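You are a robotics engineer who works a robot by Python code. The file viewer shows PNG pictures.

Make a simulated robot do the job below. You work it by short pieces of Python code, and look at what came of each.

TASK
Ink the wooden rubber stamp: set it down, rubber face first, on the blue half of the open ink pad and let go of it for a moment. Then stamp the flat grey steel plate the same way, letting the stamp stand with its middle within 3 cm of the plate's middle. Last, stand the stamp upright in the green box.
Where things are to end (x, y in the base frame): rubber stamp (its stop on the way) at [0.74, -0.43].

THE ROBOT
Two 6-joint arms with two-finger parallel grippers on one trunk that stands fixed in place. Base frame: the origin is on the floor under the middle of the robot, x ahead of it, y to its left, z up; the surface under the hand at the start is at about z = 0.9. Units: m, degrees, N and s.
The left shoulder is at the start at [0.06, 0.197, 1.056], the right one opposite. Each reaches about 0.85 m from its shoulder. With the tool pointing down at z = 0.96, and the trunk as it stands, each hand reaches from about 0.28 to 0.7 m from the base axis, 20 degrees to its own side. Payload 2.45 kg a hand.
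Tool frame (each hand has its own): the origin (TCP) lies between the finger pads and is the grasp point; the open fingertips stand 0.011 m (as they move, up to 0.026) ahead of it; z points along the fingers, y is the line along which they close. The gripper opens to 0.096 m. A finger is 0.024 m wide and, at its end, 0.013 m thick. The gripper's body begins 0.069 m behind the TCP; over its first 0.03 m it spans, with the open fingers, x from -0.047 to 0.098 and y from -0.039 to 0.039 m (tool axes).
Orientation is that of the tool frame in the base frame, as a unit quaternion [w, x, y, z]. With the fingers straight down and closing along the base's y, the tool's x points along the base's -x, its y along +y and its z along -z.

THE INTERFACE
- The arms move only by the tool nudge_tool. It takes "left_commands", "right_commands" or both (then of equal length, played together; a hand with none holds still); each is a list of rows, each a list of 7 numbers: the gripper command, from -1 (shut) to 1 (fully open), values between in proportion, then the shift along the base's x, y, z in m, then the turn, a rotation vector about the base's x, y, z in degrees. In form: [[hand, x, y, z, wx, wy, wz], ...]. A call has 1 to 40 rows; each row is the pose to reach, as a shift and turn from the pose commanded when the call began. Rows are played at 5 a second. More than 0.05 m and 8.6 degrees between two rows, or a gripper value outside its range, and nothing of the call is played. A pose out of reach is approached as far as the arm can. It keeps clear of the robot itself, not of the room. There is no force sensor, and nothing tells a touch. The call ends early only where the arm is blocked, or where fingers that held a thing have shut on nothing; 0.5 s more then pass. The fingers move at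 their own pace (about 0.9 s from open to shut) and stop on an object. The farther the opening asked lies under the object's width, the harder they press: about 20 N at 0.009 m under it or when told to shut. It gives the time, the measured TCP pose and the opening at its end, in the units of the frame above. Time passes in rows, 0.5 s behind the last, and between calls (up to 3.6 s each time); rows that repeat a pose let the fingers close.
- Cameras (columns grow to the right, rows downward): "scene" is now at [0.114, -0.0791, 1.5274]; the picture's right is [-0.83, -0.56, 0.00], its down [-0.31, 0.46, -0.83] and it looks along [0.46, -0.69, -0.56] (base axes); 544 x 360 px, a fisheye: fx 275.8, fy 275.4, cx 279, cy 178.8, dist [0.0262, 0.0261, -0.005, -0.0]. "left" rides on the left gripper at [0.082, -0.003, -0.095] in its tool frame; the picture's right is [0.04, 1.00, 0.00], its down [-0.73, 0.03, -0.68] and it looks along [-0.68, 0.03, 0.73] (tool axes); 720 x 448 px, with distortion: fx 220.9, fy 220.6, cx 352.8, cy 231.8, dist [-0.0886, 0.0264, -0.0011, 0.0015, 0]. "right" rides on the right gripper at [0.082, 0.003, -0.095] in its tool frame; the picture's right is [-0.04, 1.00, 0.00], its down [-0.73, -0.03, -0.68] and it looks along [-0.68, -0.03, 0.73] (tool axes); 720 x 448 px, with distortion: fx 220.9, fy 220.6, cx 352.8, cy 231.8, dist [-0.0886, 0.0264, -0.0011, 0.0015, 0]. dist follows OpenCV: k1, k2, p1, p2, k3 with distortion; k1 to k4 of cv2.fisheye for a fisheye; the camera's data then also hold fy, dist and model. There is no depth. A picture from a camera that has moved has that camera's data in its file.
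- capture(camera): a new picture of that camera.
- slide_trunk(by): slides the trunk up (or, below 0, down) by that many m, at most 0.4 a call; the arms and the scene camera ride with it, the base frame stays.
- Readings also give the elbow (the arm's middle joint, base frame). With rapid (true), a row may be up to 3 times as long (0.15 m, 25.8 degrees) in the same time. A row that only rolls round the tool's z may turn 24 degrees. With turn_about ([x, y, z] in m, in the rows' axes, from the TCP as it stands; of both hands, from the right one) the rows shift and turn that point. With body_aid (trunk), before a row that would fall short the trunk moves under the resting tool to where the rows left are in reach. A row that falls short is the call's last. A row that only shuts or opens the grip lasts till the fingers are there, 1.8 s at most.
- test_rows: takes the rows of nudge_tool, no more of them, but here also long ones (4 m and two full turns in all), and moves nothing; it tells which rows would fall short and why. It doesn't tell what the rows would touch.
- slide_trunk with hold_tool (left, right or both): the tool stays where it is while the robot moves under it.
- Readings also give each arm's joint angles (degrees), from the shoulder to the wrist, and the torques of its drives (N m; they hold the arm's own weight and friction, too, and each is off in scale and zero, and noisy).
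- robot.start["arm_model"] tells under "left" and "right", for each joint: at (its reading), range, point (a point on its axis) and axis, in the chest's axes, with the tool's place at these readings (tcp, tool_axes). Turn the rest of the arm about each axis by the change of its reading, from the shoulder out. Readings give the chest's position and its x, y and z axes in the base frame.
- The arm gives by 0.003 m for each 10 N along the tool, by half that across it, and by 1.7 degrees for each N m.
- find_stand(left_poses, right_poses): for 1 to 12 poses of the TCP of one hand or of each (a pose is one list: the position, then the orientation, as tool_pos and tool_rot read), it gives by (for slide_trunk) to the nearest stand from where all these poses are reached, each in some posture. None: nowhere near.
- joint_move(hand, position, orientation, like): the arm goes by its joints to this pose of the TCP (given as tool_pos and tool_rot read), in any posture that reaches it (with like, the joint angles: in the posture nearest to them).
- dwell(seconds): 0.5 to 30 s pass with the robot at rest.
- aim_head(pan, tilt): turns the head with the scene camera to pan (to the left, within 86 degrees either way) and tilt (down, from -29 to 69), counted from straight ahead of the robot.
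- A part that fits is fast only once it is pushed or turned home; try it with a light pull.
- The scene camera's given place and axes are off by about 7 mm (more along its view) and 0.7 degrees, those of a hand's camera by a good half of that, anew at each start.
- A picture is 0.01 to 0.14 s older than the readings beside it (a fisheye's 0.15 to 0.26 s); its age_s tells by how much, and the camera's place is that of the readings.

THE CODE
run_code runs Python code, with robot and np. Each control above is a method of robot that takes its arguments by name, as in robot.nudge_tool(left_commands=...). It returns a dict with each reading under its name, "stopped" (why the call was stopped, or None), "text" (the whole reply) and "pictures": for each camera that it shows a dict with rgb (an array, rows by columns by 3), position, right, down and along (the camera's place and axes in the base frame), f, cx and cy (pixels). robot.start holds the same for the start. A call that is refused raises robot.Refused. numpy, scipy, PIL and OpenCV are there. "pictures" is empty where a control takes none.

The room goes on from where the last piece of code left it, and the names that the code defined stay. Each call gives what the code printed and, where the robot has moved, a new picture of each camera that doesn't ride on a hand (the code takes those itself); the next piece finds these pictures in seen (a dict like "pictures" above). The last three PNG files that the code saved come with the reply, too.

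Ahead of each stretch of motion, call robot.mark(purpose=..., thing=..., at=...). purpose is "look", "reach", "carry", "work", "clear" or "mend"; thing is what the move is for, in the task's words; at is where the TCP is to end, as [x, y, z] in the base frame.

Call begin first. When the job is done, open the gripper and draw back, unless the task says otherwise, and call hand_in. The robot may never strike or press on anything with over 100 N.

Request:
begin()

```text
The code runs in /workdir/runs/start0.
time_s: 0.0
left_tool_pos: [0.534, 0.3198, 1.1053]
left_tool_rot: [0.0, 0.0, 1.0, 0.0]
left_gripper_width: 0.0958
left_joint angles: [2.6, 27.7, 0.0, 65.9, -20.1, 85.8, -1.1]
left_joint torques: [-4.29, -13.06, 0.38, -8.35, 0.07, 0.04, 0.07]
left_elbow: [0.2472, 0.3027, 1.3167]
right_tool_pos: [0.2752, -0.3843, 1.1152]
right_tool_rot: [0.0, 0.0, 1.0, 0.0]
right_gripper_width: 0.0959
right_joint angles: [19.9, -16.0, 0.0, 113.3, -19.4, 76.4, -16.3]
right_joint torques: [-1.37, -5.18, -0.16, -5.53, 0.01, 0.06, 0.0]
right_elbow: [0.0053, -0.2905, 1.3744]
trunk travel left (down, up): [-0.531, 0.059]
chest position: [0.0008, -0.0, 1.0547]
chest axes: [[1.0, -0.0002, -0.0004], [0.0002, 1.0, 0.0], [0.0004, 0.0, 1.0]]
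head pan, tilt: [-56.1, 34.0]
at 0 s; pictures: scene
```

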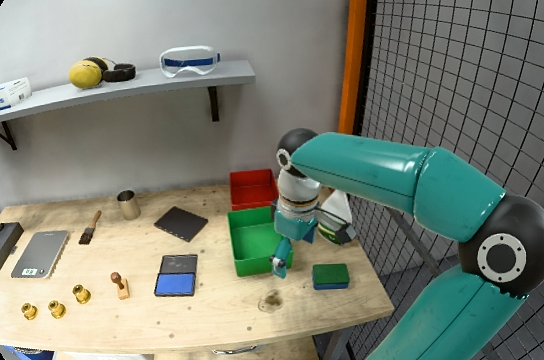

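```python
import cv2, json
from PIL import Image
print(robot.start.keys())
print(robot.start['arm_model'])
p=robot.start['pictures']['scene']
print({k:v for k,v in p.items() if k!='rgb'})
def save(pic,name,scale=2,crop=None):
    a=pic['rgb'] if isinstance(pic,dict) else pic
    if crop: a=a[crop[1]:crop[3],crop[0]:crop[2]]
    a=cv2.resize(np.ascontiguousarray(a),None,fx=scale,fy=scale,interpolation=cv2.INTER_CUBIC)
    Image.fromarray(a).save(name)
save(p,'s0.png',5,(60,160,360,340))
r=robot.capture(camera='right'); pr=r['pictures']['right']; print({k:v for k,v in pr.items() if k!='rgb'})
save(pr,'r0.png',2)
r=robot.capture(camera='left'); pl=r['pictures']['left']
save(pl,'l0.png',2)
```

```text
dict_keys(['stopped', 'text', 'time_s', 'left_tool_pos', 'left_tool_rot', 'left_gripper_width', 'left_joint angles', 'left_joint torques', 'left_elbow', 'right_tool_pos', 'right_tool_rot', 'right_gripper_width', 'right_joint angles', 'right_joint torques', 'right_elbow', 'trunk travel left (down, up)', 'chest position', 'chest axes', 'head pan, tilt', 'pictures', 'arm_model'])
{'left': {'at': [2.55, 27.67, 0.0, 65.87, -20.09, 85.79, -1.15], 'range': [[-129.0, 129.0], [-84.0, 118.0], [0.0, 0.0], [2.0, 147.0], [-164.0, 164.0], [-115.0, 115.0], [-172.0, 172.0]], 'point': [[0.0596, 0.143, -0.147], [0.0595, 0.1972, 0.0015], [0.1061, 0.2296, 0.0844], [0.2462, 0.301, 0.2618], [0.3393, 0.3152, 0.2884], [0.5327, 0.3192, 0.2742], [0.5328, 0.3192, 0.2042]], 'axis': [[-0.0004, 0.3429, 0.9394], [-0.0444, 0.9384, -0.3426], [0.0, 0.0, 0.0], [-0.0444, 0.9384, -0.3426], [-0.9971, -0.0206, 0.0729], [-0.0207, 0.9998, 0.0], [-0.0005, 0.0, 1.0]], 'slides': [False, False, False, False, False, False, False], 'tcp': [0.5328, 0.3191, 0.0526], 'tool_axes': [[-1.0, -0.0006, -0.0005], [-0.0006, 1.0, 0.0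], [0.0005, 0.0, -1.0]]}, 'right': {'at': [19.89, -16.01, 0.0, 113.33, -19.37, 76.39, -16.32], 'range': [[-129.0, 129.0], [-84.0, 118.0], [0.0, 0.0], [2.0, 147.0], [-164.0, 164.0], [-115.0, 115.0], [-172.0, 172.0]], 'point': [[0.0596, -0.143, -0.147], [0.0595, -0.1972, 0.0015], [0.0334, -0.2214, 0.0954], [0.0046, -0.2923, 0.3198], [0.094, -0.3307, 0.3309], [0.2749, -0.3838, 0.2853], [0.2749, -0.3837, 0.2153]], 'axis': [[0.0004, 0.3429, -0.9394], [0.3401, 0.8833, 0.3226], [0.0, 0.0, 0.0], [0.3401, 0.8833, 0.3226], [0.9328, -0.2733, -0.2349], [0.2812, 0.9596, 0.0002], [0.0004, 0.0001, -1.0]], 'slides': [False, False, False, False, False, False, False], 'tcp': [0.275, -0.3837, 0.0637], 'tool_axes': [[-1.0, 0.0002, -0.0004], [0.0002, 1.0, 0.0001], [0.0004, 0.0001, -1.0]]}}
{'position': array([ 0.114 , -0.0791,  1.5274]), 'right': array([-8.301e-01, -5.576e-01,  4.000e-04]), 'down': array([-0.3118,  0.4637, -0.8293]), 'along': array([ 0.4622, -0.6886, -0.5588]), 'f': 275.8, 'cx': 279.0, 'cy': 178.8, 'fy': 275.4, 'dist': array([ 0.0262,  0.0261, -0.005 , -0.    ]), 'model': 'fisheye', 'age_s': 0.199}
{'position': array([ 0.194 , -0.3795,  1.212 ]), 'right': array([ 4.010e-02,  9.992e-01, -7.000e-04]), 'down': array([ 0.7342, -0.029 ,  0.6784]), 'along': array([ 0.6779, -0.0276, -0.7347]), 'f': 220.9, 'cx': 352.8, 'cy': 231.8, 'fy': 220.6, 'dist': array([-0.0886,  0.0264, -0.0011,  0.0015,  0.    ]), 'model': 'radial', 'age_s': 0.03}
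at 0 s; pictures: s0.png, r0.png, l0.png
```

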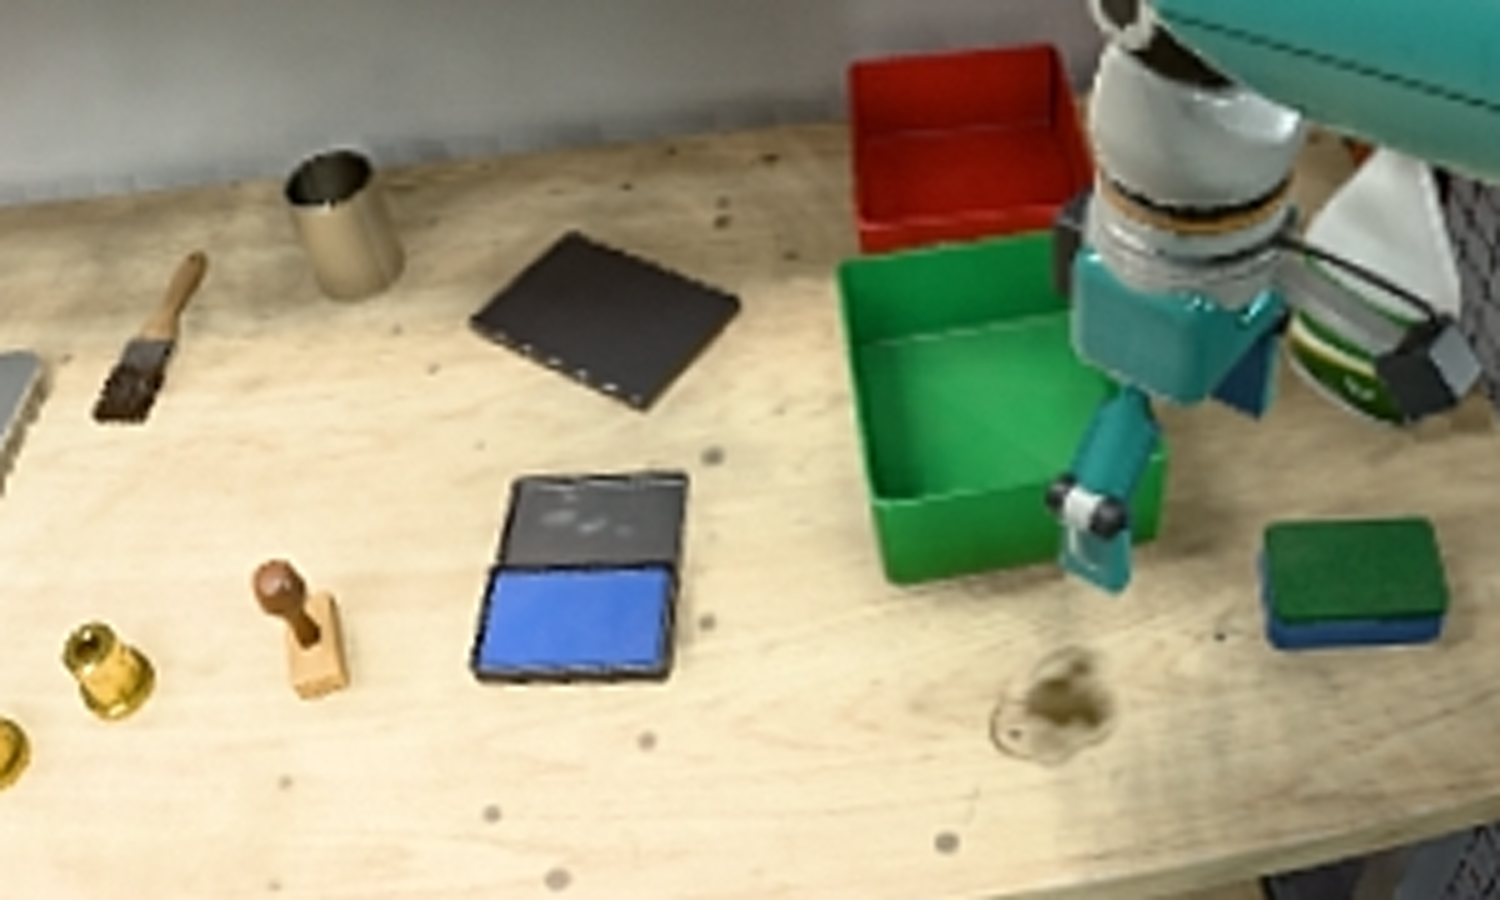

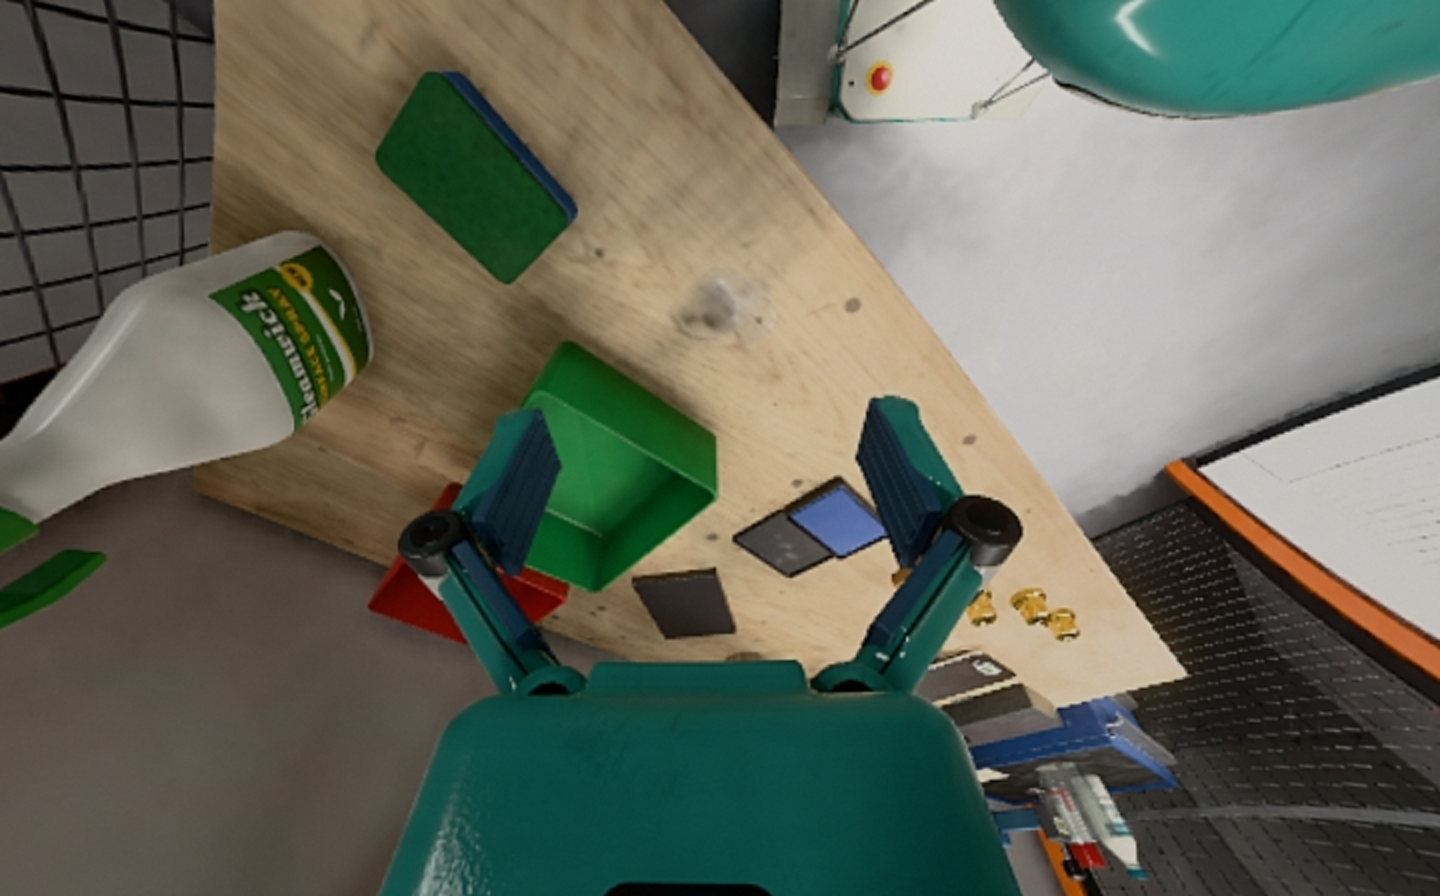

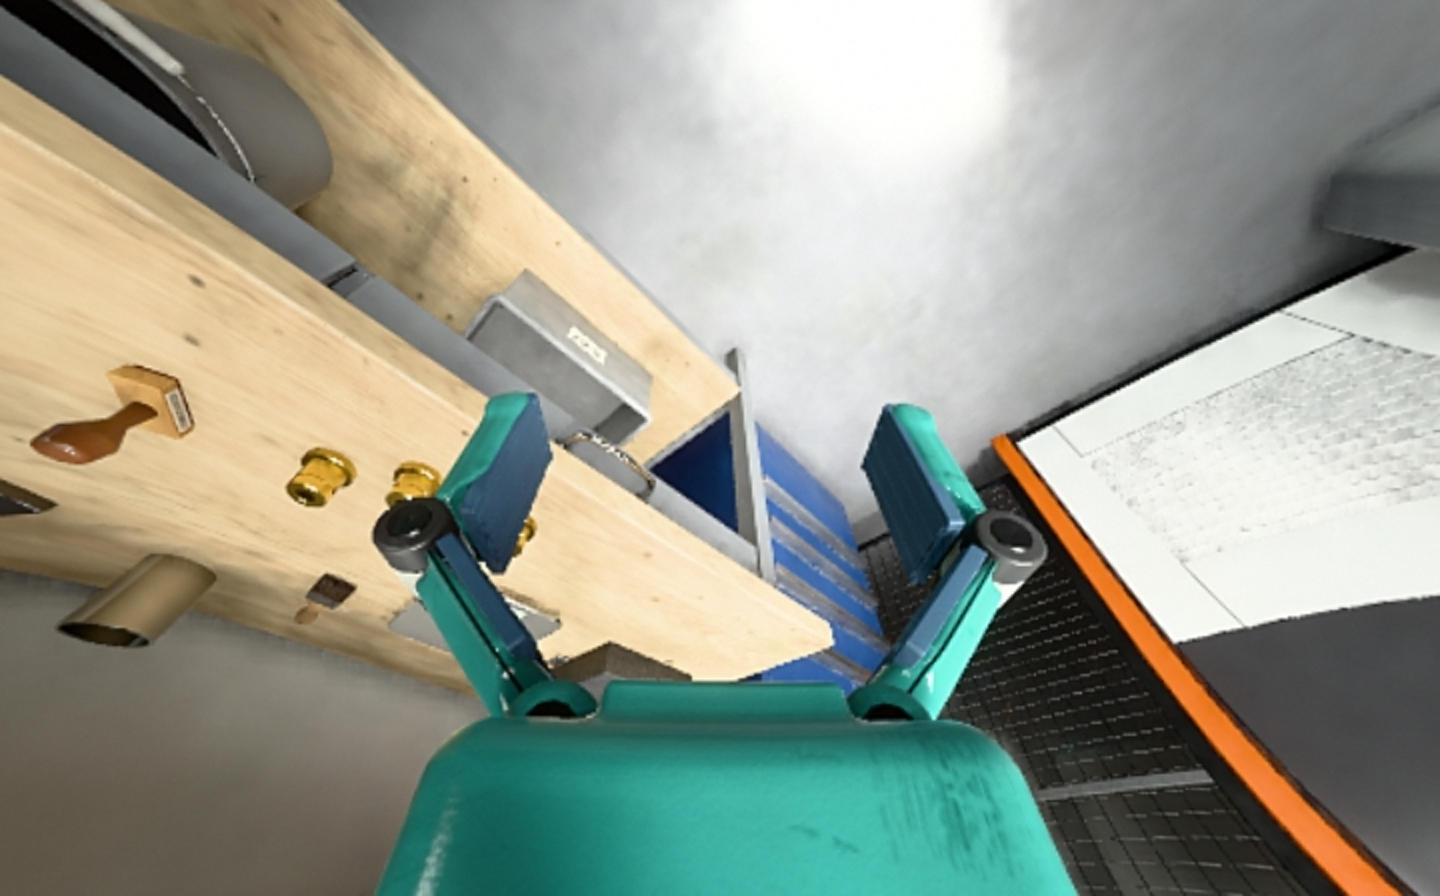

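```python
from scipy.spatial.transform import Rotation as Rot
def K(p): return np.array([[p['f'],0,p['cx']],[0,p['fy'],p['cy']],[0,0,1.]])
def Rc(p):
    M=np.array([p['right'],p['down'],p['along']]).T
    U,S,Vt=np.linalg.svd(M); return U@Vt
def ray(p,uv):
    a=np.array(uv,float).reshape(1,1,2)
    if p['model']=='fisheye': n=cv2.fisheye.undistortPoints(a,K(p),np.array(p['dist'],float))
    else: n=cv2.undistortPointsIter(a,K(p),np.array(p['dist'],float),None,None,(3,200,1e-10))
    d=Rc(p)@np.array([n[0,0,0],n[0,0,1],1]); return d/np.linalg.norm(d)
def onz(p,uv,z):
    d=ray(p,uv); o=np.array(p['position']); return o+d*(z-o[2])/d[2]
def proj(p,X):
    X=np.atleast_2d(X).astype(float); c=(X-p['position'])@Rc(p)
    if p['model']=='fisheye': u,_=cv2.fisheye.projectPoints(c.reshape(-1,1,3),np.zeros(3),np.zeros(3),K(p),np.array(p['dist'],float))
    else: u,_=cv2.projectPoints(c.reshape(-1,1,3),np.zeros(3),np.zeros(3),K(p),np.array(p['dist'],float))
    return u.reshape(-1,2)
def tri(*obs):
    A=np.zeros((3,3));b=np.zeros(3)
    for p,uv in obs:
        d=ray(p,uv);M=np.eye(3)-np.outer(d,d);A+=M;b+=M@p['position']
    X=np.linalg.solve(A,b)
    return X,[round(float(np.linalg.norm(np.cross(X-p['position'],ray(p,uv)))),4) for p,uv in obs]
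np.set_printoptions(precision=4,suppress=True)
ps=p
def S(x,y): return ((x+.5)/5-.5+60,(y+.5)/5-.5+160)
def H(x,y): return ((x+.5)/2-.5,(y+.5)/2-.5)
for n,uv in dict(stampbase=(320,670),pad=(577,620),padc1=(495,570),padc2=(675,567),padc3=(668,672),padc4=(474,672),pl1=(573,232),pl2=(742,300),pl3=(645,405),pl4=(470,322),boxb=(890,583)).items():
    print(n,onz(ps,S(*uv),0.9))
print('knob',tri((ps,S(279,585)),(pl,H(68,442))))
print('padc', tri((ps,S(668,676)),(pr,H(839,477))))
print('pl3', tri((ps,S(645,405)),(pr,H(716,570))))
print('pl2', tri((ps,S(742,300)),(pr,H(633,578))))
print('pl1', tri((ps,S(573,232)),(pr,H(665,638))))
print('pl4', tri((ps,S(470,322)),(pr,H(735,632))))
print('box top', tri((ps,S(876,502)),(pr,H(717,495))))
print('box bot', tri((ps,S(890,583)),(pr,H(716,435))))
print('box top2', tri((ps,S(838,265)),(pr,H(594,590))))
save(pl,'l0.png',8,(0,160,130,260))
save(pr,'r0.png',5,(240,150,520,340))
save(ps,'s0.png',12,(95,245,215,315))
```

```text
stampbase [ 0.6724 -0.1393  0.9   ]
pad [ 0.5822 -0.2628  0.9   ]
padc1 [ 0.6478 -0.2541  0.9   ]
padc2 [ 0.565  -0.3242  0.9   ]
padc3 [ 0.5167 -0.2719  0.9   ]
padc4 [ 0.6013 -0.201   0.9   ]
pl1 [ 0.8543 -0.4859  0.9   ]
pl2 [ 0.6949 -0.5099  0.9   ]
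pl3 [ 0.675  -0.4011  0.9   ]
pl4 [ 0.8374 -0.3758  0.9   ]
boxb [ 0.4597 -0.39    0.9   ]
knob (array([ 0.6677, -0.146 ,  0.9714]), [0.0038, 0.0038])
padc (array([ 0.5029, -0.2642,  0.9091]), [0.0057, 0.0057])
pl3 (array([ 0.6595, -0.3901,  0.9087]), [0.0072, 0.0072])
pl2 (array([ 0.6843, -0.4989,  0.9026]), [0.0083, 0.0083])
pl1 (array([ 0.8345, -0.4719,  0.9109]), [0.0062, 0.0062])
pl4 (array([ 0.8183, -0.3654,  0.9107]), [0.0057, 0.0057])
box top (array([ 0.452 , -0.3837,  0.9754]), [0.0051, 0.0051])
box bot (array([ 0.4503, -0.3833,  0.9047]), [0.0066, 0.0066])
box top2 (array([ 0.6042, -0.5189,  0.965 ]), [0.0045, 0.0045])
at 0 s; pictures: l0.png, r0.png, s0.png
```

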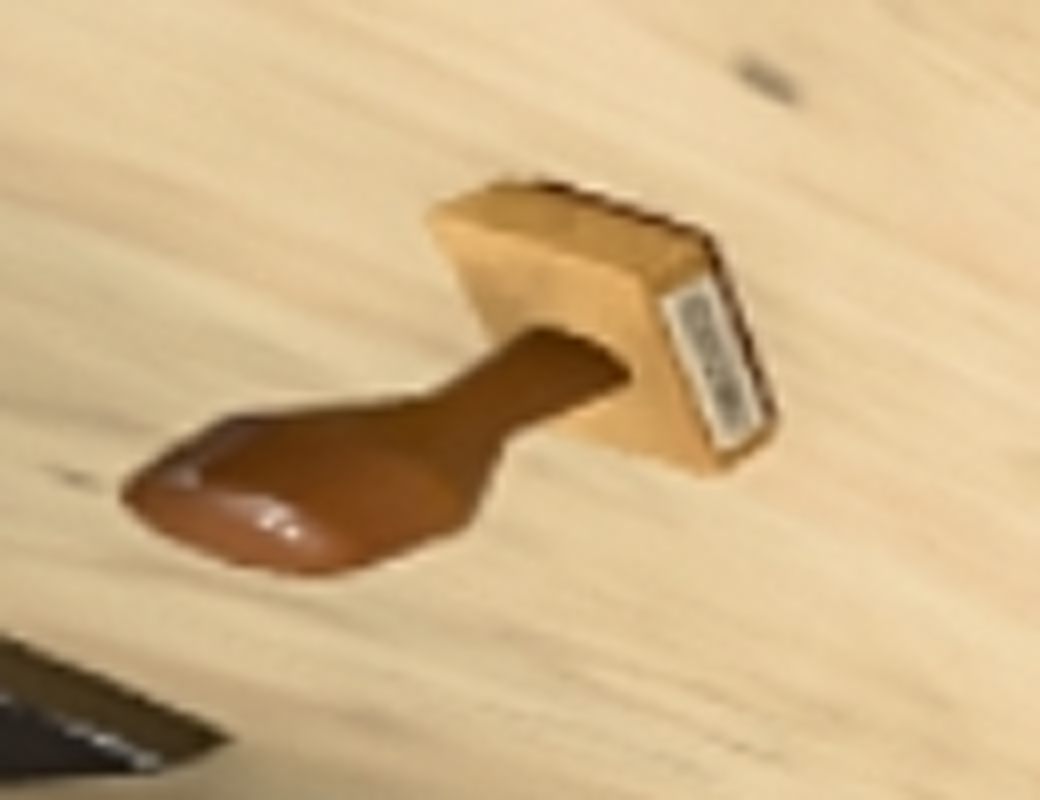

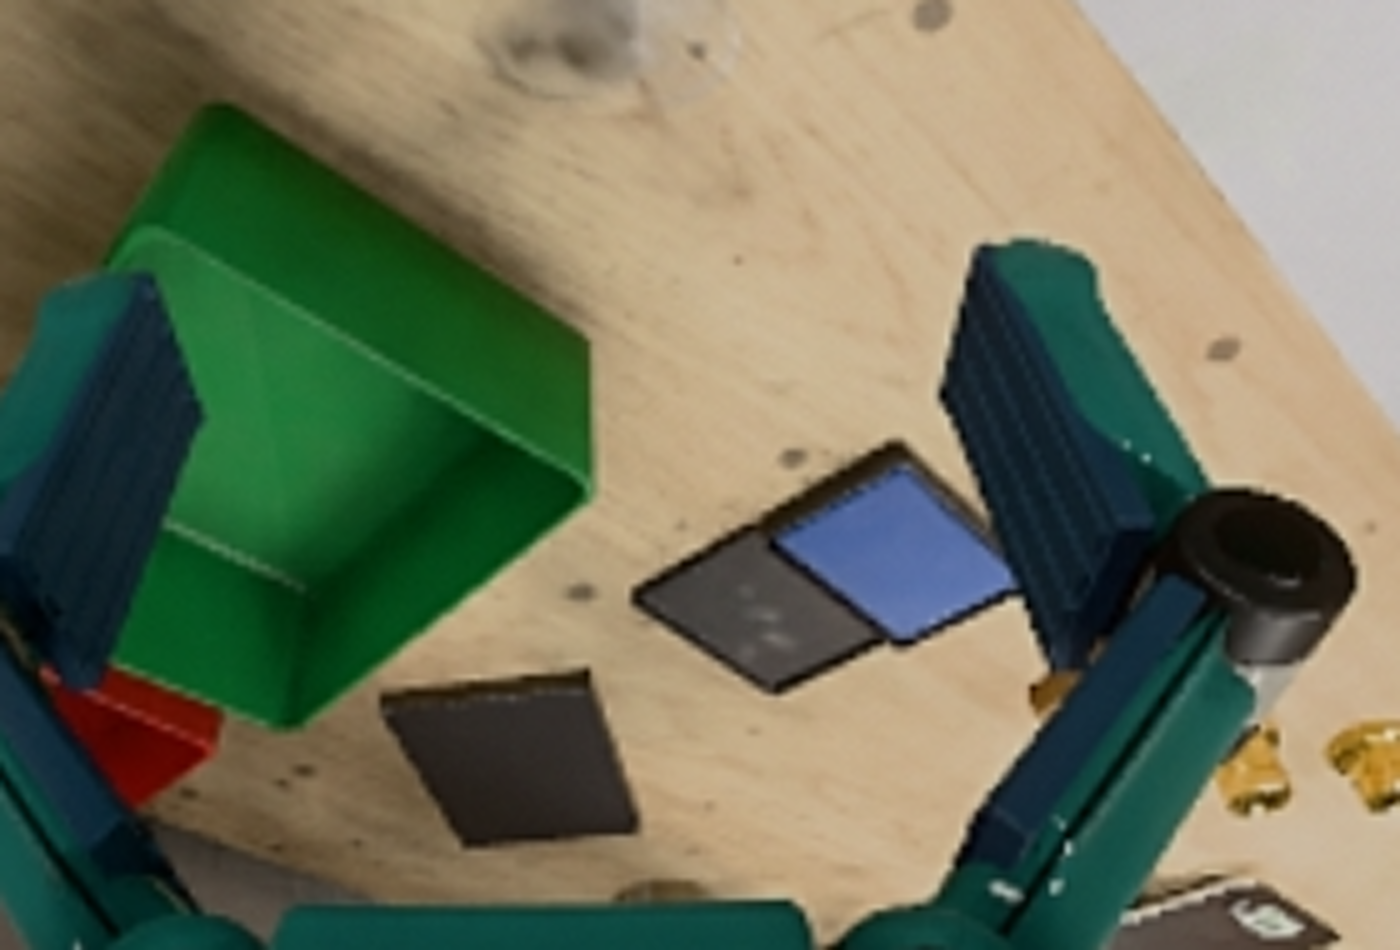

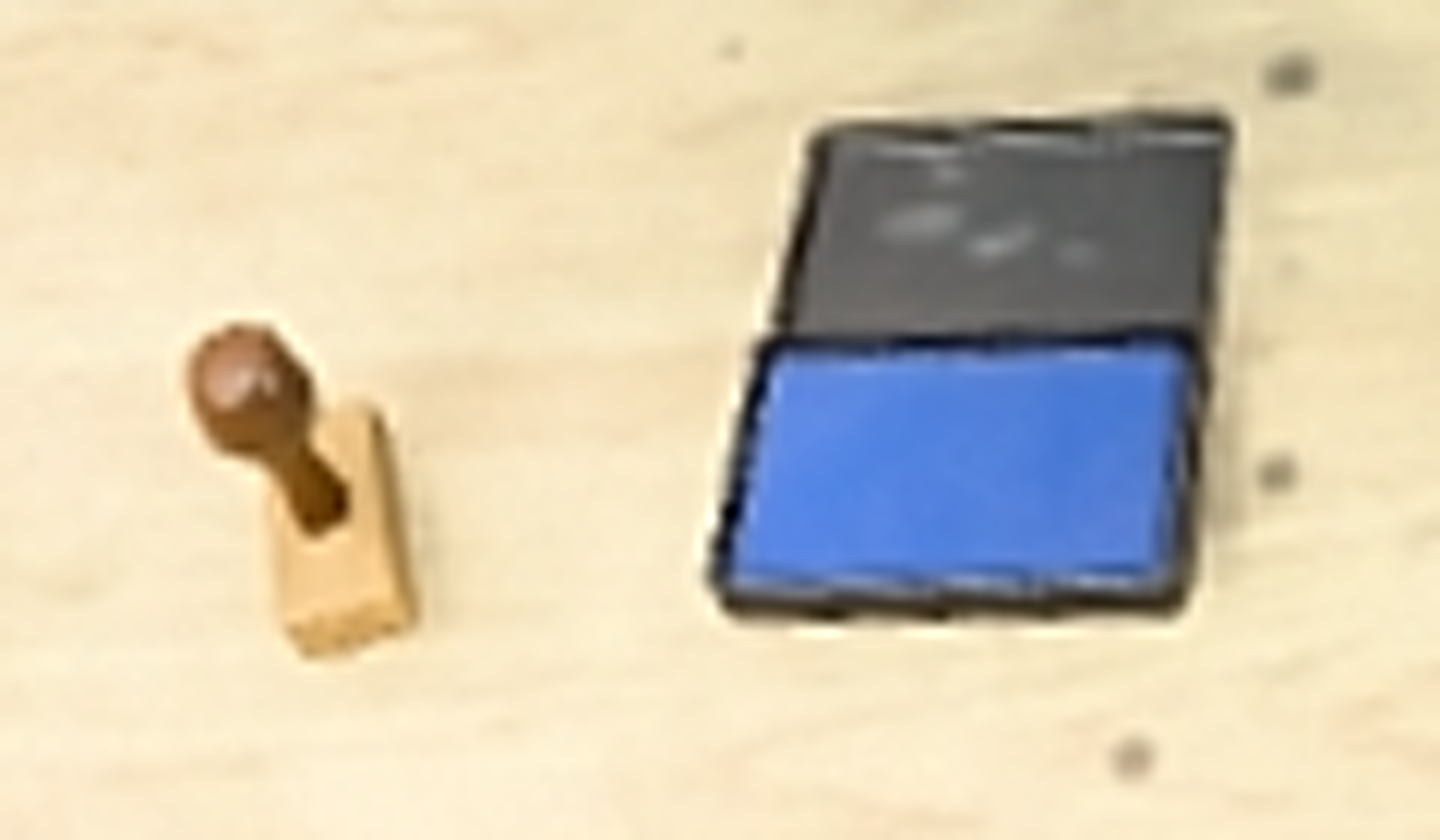

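```python
from scipy.optimize import least_squares
AM=robot.start['arm_model']['right']
chest=np.array(robot.start['chest position'])
def fk(q,ch=chest):
    R=np.eye(3);t=np.zeros(3);pts=[]
    for i in range(7):
        ax=np.array(AM['axis'][i]);P=np.array(AM['point'][i])
        pts.append(R@P+t+ch)
        if np.linalg.norm(ax)<.5: continue
        Ri=Rot.from_rotvec(ax/np.linalg.norm(ax)*np.radians(q[i]-AM['at'][i])).as_matrix()
        t=t+R@(P-Ri@P);R=R@Ri
    return R@np.array(AM['tcp'])+t+ch, R@np.array(AM['tool_axes']).T, pts
R0=Rot.from_quat([0,1,0,0])
def ori(yaw,tilt): return Rot.from_euler('z',yaw,degrees=True)*Rot.from_euler('y',-tilt,degrees=True)*R0
def ik(P,R,q0=None,ch=chest):
    q0=np.array(AM['at'] if q0 is None else q0);idx=[0,1,3,4,5,6]
    lo=np.array([AM['range'][i][0] for i in idx]);hi=np.array([AM['range'][i][1] for i in idx])
    def f(x):
        q=np.zeros(7);q[idx]=x;p,r,_=fk(q,ch)
        return np.r_[(p-P),0.2*(Rot.from_matrix(r)*R.inv()).as_rotvec()]
    s=least_squares(f,q0[idx],bounds=(lo,hi),gtol=1e-14);q=np.zeros(7);q[idx]=s.x
    return q.round(1),round(float(np.linalg.norm(s.fun)),4)
print(ori(0,35).as_matrix())
for tilt in (25,30,33,35,38,40):
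    print('tilt',tilt)
    for n,P,yaw in [('stamp',(0.668,-0.146,0.97),5),('stamp',(0.668,-0.146,0.97),20),('pad',(0.57,-0.255,0.98),-5),('plate',(0.745,-0.43,0.98),-19),('plateup',(0.735,-0.425,1.01),-19),('box',(0.48,-0.5,0.975),-40),('boxup',(0.48,-0.5,1.08),-40)]:
        print('  ',n,yaw,*ik(np.array(P),ori(yaw,tilt)))
print('box',[onz(ps,S(*uv),0.972) for uv in [(876,502),(838,265),(1165,455)]])
def RR(x,y): return ((x+.5)/5-.5+240,(y+.5)/5-.5+150)
print('box r',[onz(pr,RR(*uv),0.972) for uv in [(597,490),(290,735),(145,220)]])
print('box r b',[onz(pr,RR(*uv),0.90) for uv in [(590,340),(215,98)]])
print('bottle',onz(pr,H(335,290),0.9), onz(pr,H(103,560),1.1), onz(pr,H(103,560),1.05))
print('cup',onz(ps,S(360,270),0.9),'brass',onz(ps,S(118,685),0.9))
save(ps,'s0.png',3)
```

```text
[[-0.8192  0.      0.5736]
 [ 0.      1.      0.    ]
 [-0.5736  0.     -0.8192]]
tilt 25
   stamp 5 [ -8.8  44.5   0.   77.5 -32.3  39.2  21.3] 0.0
   stamp 20 [ -6.3  44.3   0.   76.2 -20.4  38.7  -4.2] 0.0
   pad -5 [  0.5  25.1   0.  104.5 -42.2  30.6  33.1] 0.0
   plate -19 [ 14.   67.3   0.   13.1 -20.8  66.8   2.9] 0.012
   plateup -19 [ 12.8  64.6   0.   13.1 -21.1  70.4   3. ] 0.0091
   box -40 [ 28.2  16.9   0.  103.7 -42.9  30.5  40.3] 0.0
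   boxup -40 [ 23.4  10.1   0.   92.9 -32.1  47.3  28.9] 0.0
tilt 30
   stamp 5 [ -8.6  42.3   0.   83.8 -39.1  31.3  28.1] 0.0
   stamp 20 [ -5.5  41.9   0.   82.3 -21.2  30.   -3.5] 0.0
   pad -5 [  0.8  23.5   0.  109.3 -53.6  24.3  44.1] 0.0
   plate -19 [ 14.1  64.7   0.   19.3 -21.6  60.9   4.3] 0.0
   plateup -19 [ 12.9  57.9   0.   28.3 -22.8  59.4   6.5] 0.0
   box -40 [ 28.2  15.5   0.  108.5 -55.7  24.8  52.8] 0.0
   boxup -40 [ 23.2   7.8   0.   98.3 -37.9  40.6  34.5] 0.0
tilt 33
   stamp 5 [ -8.4  41.2   0.   87.2 -45.   26.9  33.8] 0.0
   stamp 20 [ -5.   40.8   0.   85.6 -21.9  24.9  -2.9] 0.0
   pad -5 [  1.   22.8   0.  112.1 -63.5  21.1  53.8] 0.0
   plate -19 [ 14.2  57.6   0.   35.5 -24.4  49.5   8.7] 0.0
   plateup -19 [ 13.   53.    0.   39.6 -25.1  50.5   9.9] 0.0
   box -40 [ 28.2  14.8   0.  111.2 -66.3  22.2  63.2] 0.0
   boxup -40 [ 23.1   6.6   0.  101.4 -42.4  36.7  38.8] 0.0
tilt 35
   stamp 5 [ -8.3  40.6   0.   89.4 -50.1  24.2  38.8] 0.0
   stamp 20 [ -4.7  40.1   0.   87.7 -22.5  21.4  -2.4] 0.0
   pad -5 [  1.2  22.4   0.  113.9 -71.8  19.4  62. ] 0.0
   plate -19 [ 14.3  55.2   0.   41.4 -26.2  44.4  11. ] 0.0
   plateup -19 [ 13.1  50.8   0.   44.9 -26.7  45.7  11.9] 0.0
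   box -40 [ 28.3  14.5   0.  113.  -74.7  20.9  71.5] 0.0
   boxup -40 [ 23.1   5.9   0.  103.5 -45.9  34.3  42.2] 0.0
tilt 38
   stamp 5 [ -8.1  39.8   0.   92.4 -60.   20.6  48.6] 0.0
   stamp 20 [ -4.1  39.2   0.   90.7 -23.9  16.3  -1.3] 0.0
   pad -5 [  1.4  21.9   0.  116.4 -86.9  17.8  76.7] 0.0
   plate -19 [ 14.5  52.5   0.   48.4 -29.3  37.6  14.5] 0.0
   plateup -19 [ 13.2  48.3   0.   51.4 -29.7  39.2  15.3] 0.0
   box -40 [ 28.3  14.1   0.  115.6 -89.   20.   85.6] 0.0
   boxup -40 [ 23.    4.9   0.  106.4 -52.3  30.9  48.4] 0.0
tilt 40
   stamp 5 [ -8.   39.3   0.   94.4 -68.6  18.6  57. ] 0.0
   stamp 20 [ -3.7  38.7   0.   92.6 -25.2  12.9  -0.2] 0.0
   pad -5 [  1.6  21.7   0.  118.1 -98.2  17.5  87.7] 0.0
   plate -19 [ 14.6  51.    0.   52.3 -31.9  33.5  17.3] 0.0
   plateup -19 [ 13.3  46.9   0.   55.2 -32.1  35.2  17.9] 0.0
   box -40 [ 28.4  13.9   0.  117.2 -99.   20.   95.5] 0.0
   boxup -40 [ 23.    4.3   0.  108.3 -57.3  28.9  53.3] 0.0
box [array([ 0.4592, -0.3899,  0.972 ]), array([ 0.6019, -0.5189,  0.972 ]), array([ 0.3542, -0.5016,  0.972 ])]
box r [array([ 0.4499, -0.3801,  0.972 ]), array([ 0.5938, -0.5102,  0.972 ]), array([ 0.3439, -0.4947,  0.972 ])]
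box r b [array([ 0.4471, -0.3811,  0.9   ]), array([ 0.3461, -0.4943,  0.9   ])]
bottle [ 0.2961 -0.659   0.9   ] [ 0.3489 -0.6739  1.1   ] [ 0.418  -0.8054  1.05  ]
cup [ 0.9581 -0.3545  0.9   ] brass [ 0.7605 -0.0415  0.9   ]
at 0 s; pictures: s0.png
```

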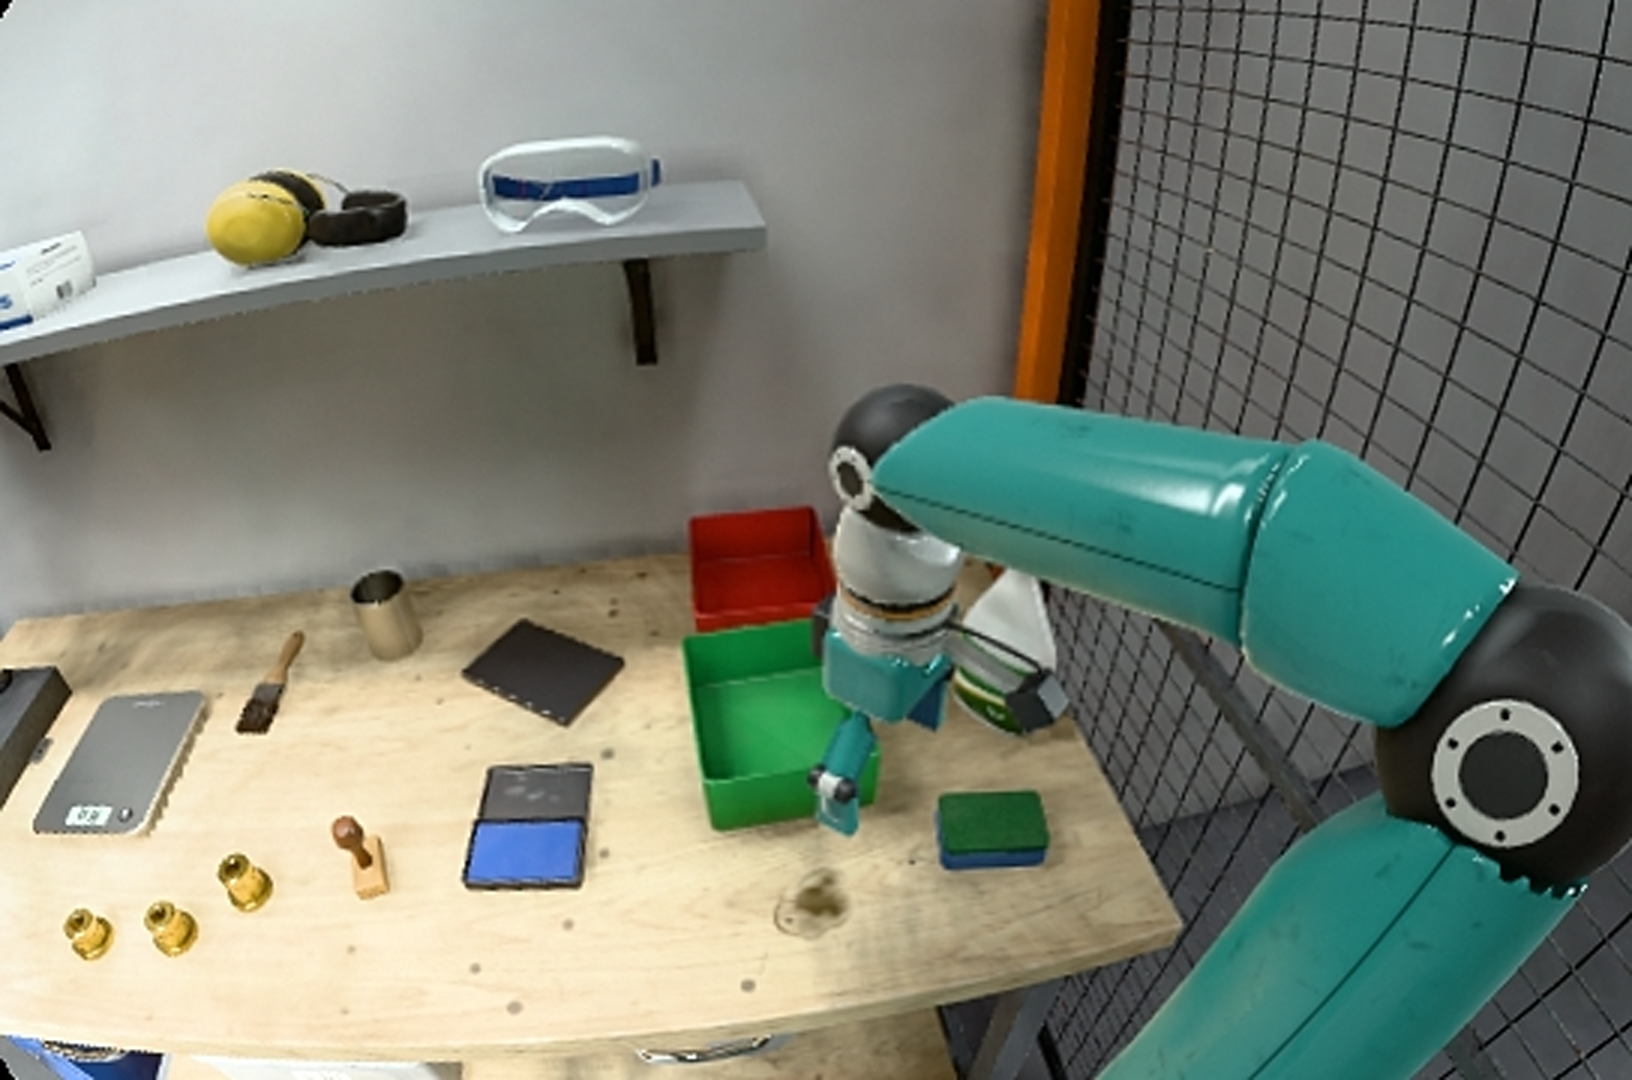

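```python
def S12(x,y): return ((x+.5)/12-.5+95,(y+.5)/12-.5+245)
def L8(x,y): return ((x+.5)/8-.5,(y+.5)/8-.5+160)
for uv in [(278,622),(392,598),(366,400)]: print(onz(ps,S12(*uv),0.922))
for uv in [(425,218),(640,275),(718,478)]: print(onz(pl,L8(*uv),0.922))
print('blue',[onz(ps,S12(*uv),0.915) for uv in [(778,352),(1183,345),(1160,578),(730,580)]])
def Rq(q): return Rot.from_quat([q[1],q[2],q[3],q[0]])
cmd=dict(p=np.array(robot.start['right_tool_pos']),R=R0,g=1.0)
def G(w): return float(np.clip(2*w/0.096-1,-1,1))
def mkrows(poses):
    return [[float(g),*map(float,(P-cmd['p'])),*map(float,(R*cmd['R'].inv()).as_rotvec(degrees=True))] for P,R,g in poses]
def ease(n):
    t=np.arange(1,n+1)/n; return 0.5-0.5*np.cos(np.pi*t)
def line(P,R,g,n,start=None):
    p0,r0,g0=start or (cmd['p'],cmd['R'],cmd['g'])
    rv=(R*r0.inv()).as_rotvec()
    return [(p0+s*(np.array(P)-p0),Rot.from_rotvec(rv*s)*r0,g0+s*(g-g0)) for s in ease(n)]
def show(r):
    print('stopped',r['stopped'],'t',r['time_s'])
    for k in ('right_tool_pos','right_tool_rot','right_gripper_width','right_joint angles','right_joint torques','chest position'): print(k,r[k])
    print('err',np.array(r['right_tool_pos'])-cmd['p'],(Rq(r['right_tool_rot'])*cmd['R'].inv()).as_rotvec(degrees=True))
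def play(poses):
    r=robot.nudge_tool(right_commands=mkrows(poses))
    cmd['p'],cmd['R'],cmd['g']=np.array(poses[-1][0]),poses[-1][1],poses[-1][2]
    show(r); return r
TILT=32
for n,P,yaw in [('stamp',(0.668,-0.146,0.97),-10),('stamp',(0.668,-0.146,0.97),-20),('pad',(0.57,-0.255,0.98),20),('pad',(0.57,-0.255,0.98),30),('padup',(0.57,-0.255,1.02),20),('plate',(0.745,-0.43,0.98),-15),('box',(0.47,-0.5,0.975),-40),('box',(0.47,-0.5,0.975),-30)]:
    print('  ',n,yaw,*ik(np.array(P),ori(yaw,TILT)))
knob=np.array([0.666,-0.143,0.97])
Rg=ori(-15,TILT)
pre=knob-0.085*Rg.as_matrix()[:,2]
path=line(pre,Rg,G(0.07),15)
print(pre, robot.test_rows(right_commands=mkrows(path))['text'])
```

```text
[ 0.6583 -0.1199  0.922 ]
[ 0.6426 -0.1431  0.922 ]
[ 0.6954 -0.1708  0.922 ]
[ 0.6353 -0.1431  0.922 ]
[ 0.6464 -0.1148  0.922 ]
[ 0.6999 -0.1434  0.922 ]
blue [array([ 0.6325, -0.2508,  0.915 ]), array([ 0.5568, -0.315 ,  0.915 ]), array([ 0.5142, -0.2668,  0.915 ]), array([ 0.5904, -0.2023,  0.915 ])]
   stamp -10 [-11.7  43.5   0.   84.6 -54.8  35.6  57.4] 0.0
   stamp -20 [-13.6  45.5   0.   81.9 -57.8  41.9  69.4] 0.0
   pad 20 [  7.7  22.7   0.  107.4  -9.2  19.4 -25.2] 0.0
   pad 30 [  9.9  23.8   0.  104.2   5.1  24.8 -48.9] 0.0
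   padup 20 [  5.7  19.3   0.  104.3  -9.2  26.1 -23.9] 0.0
   plate -15 [ 14.9  59.1   0.   31.4 -20.2  52.5   1.4] 0.0
   box -40 [ 29.   13.7   0.  112.3 -63.6  22.2  60.2] 0.0
   box -30 [ 32.   12.9   0.  112.1 -48.3  16.7  34.9] 0.0
[ 0.6225 -0.1313  1.0421] every row is in reach
at 0 s; pictures: scene
```

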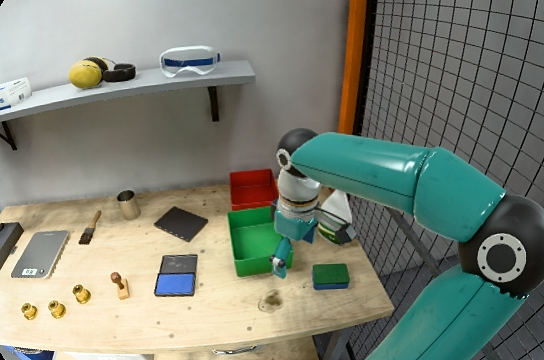

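```python
Rg=ori(-25,TILT)
pre=knob-0.075*Rg.as_matrix()[:,2]
path=line(pre,Rg,G(0.07),15)
print(pre, robot.test_rows(right_commands=mkrows(path))['text'])
robot.mark(purpose='reach',thing='wooden rubber stamp',at=[float(v) for v in knob])
r=play(path)
def snap():
    a=robot.capture(camera='right'); b=robot.capture(camera='scene')
    return a['pictures']['right'],b['pictures']['scene'],a
pr1,ps1,a1=snap()
print(a1['text'])
save(pr1,'r1.png',2); save(ps1,'s1.png',3)
```

```text
[ 0.63   -0.1262  1.0336] every row is in reach
stopped None t 4.2
right_tool_pos [0.6304, -0.1255, 1.0373]
right_tool_rot [0.27, 0.207, 0.939, -0.059]
right_gripper_width 0.0693
right_joint angles [-20.4, 38.1, 0.0, 84.3, -54.2, 51.8, 73.0]
right_joint torques [-6.53, -15.87, -0.13, -6.01, -0.48, -0.1, -0.05]
chest position [0.0009, -0.0, 1.0547]
err [0.0004 0.0007 0.0037] [ 0.0205 -0.0887  0.1523]
taken
at 4 s; pictures: scene, r1.png, s1.png
```

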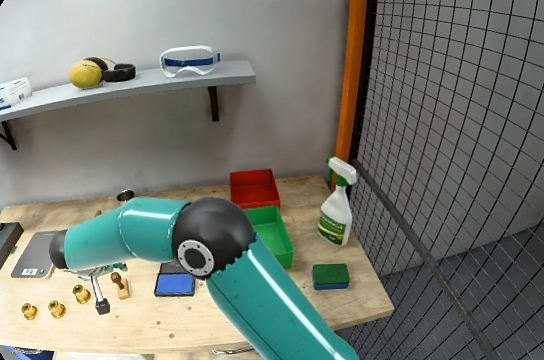

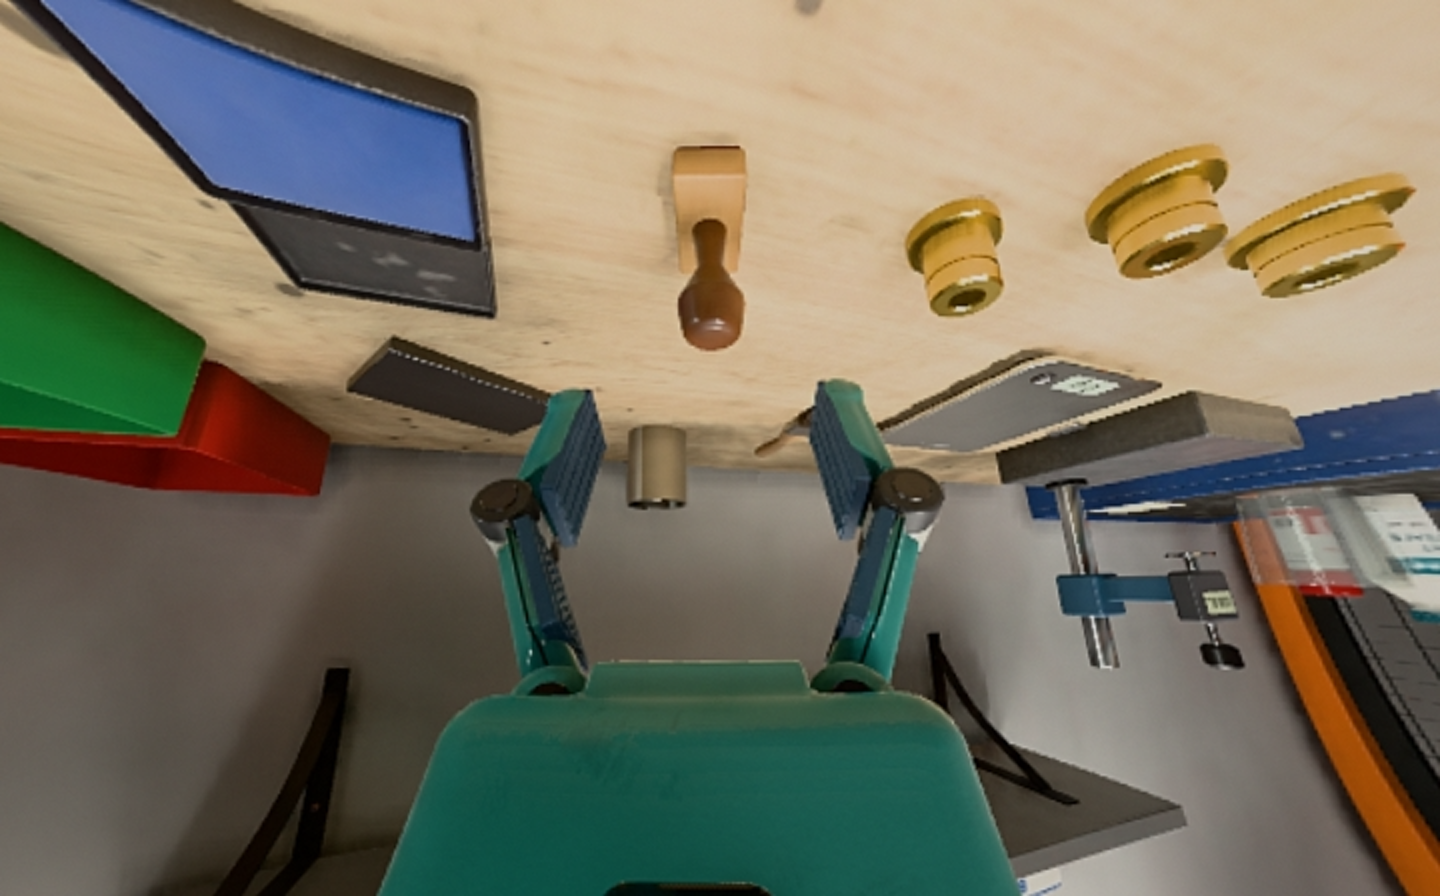

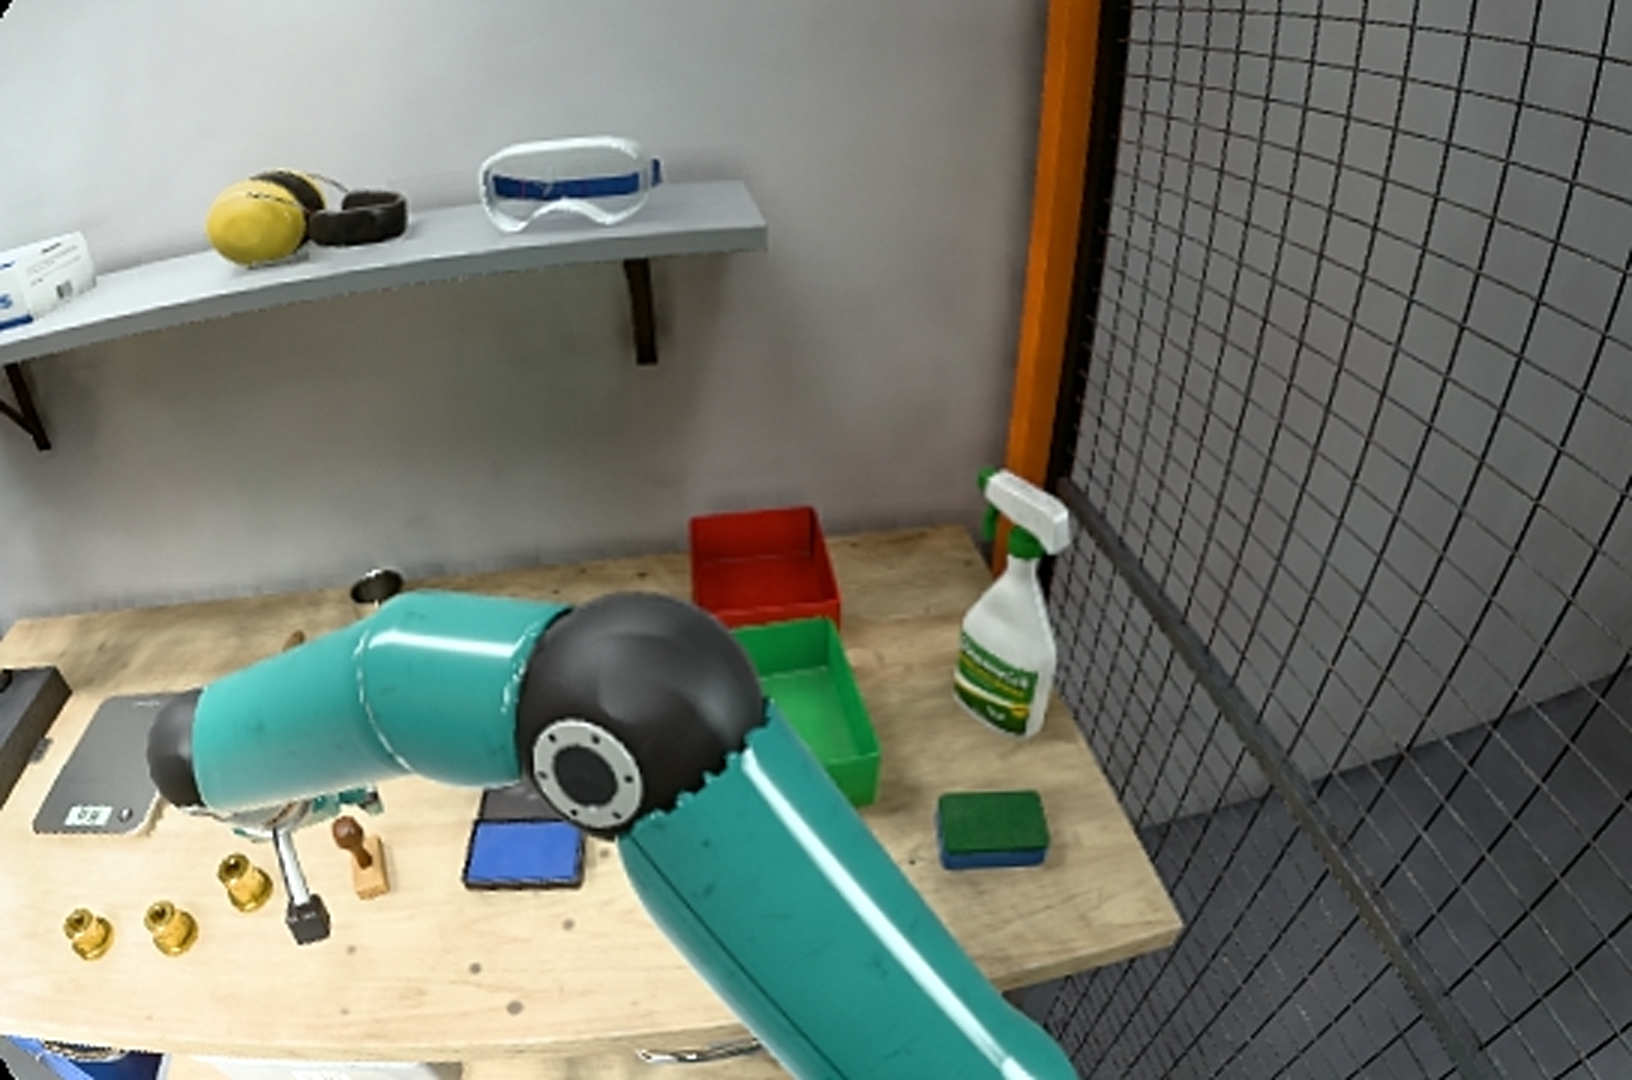

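```python
save(pr1,'a.png',5,(0,0,300,230)); save(pr1,'b.png',8,(280,0,440,190)); save(pr,'c.png',8,(300,200,500,330))
```

```text
at 4 s; pictures: a.png, b.png, c.png
```

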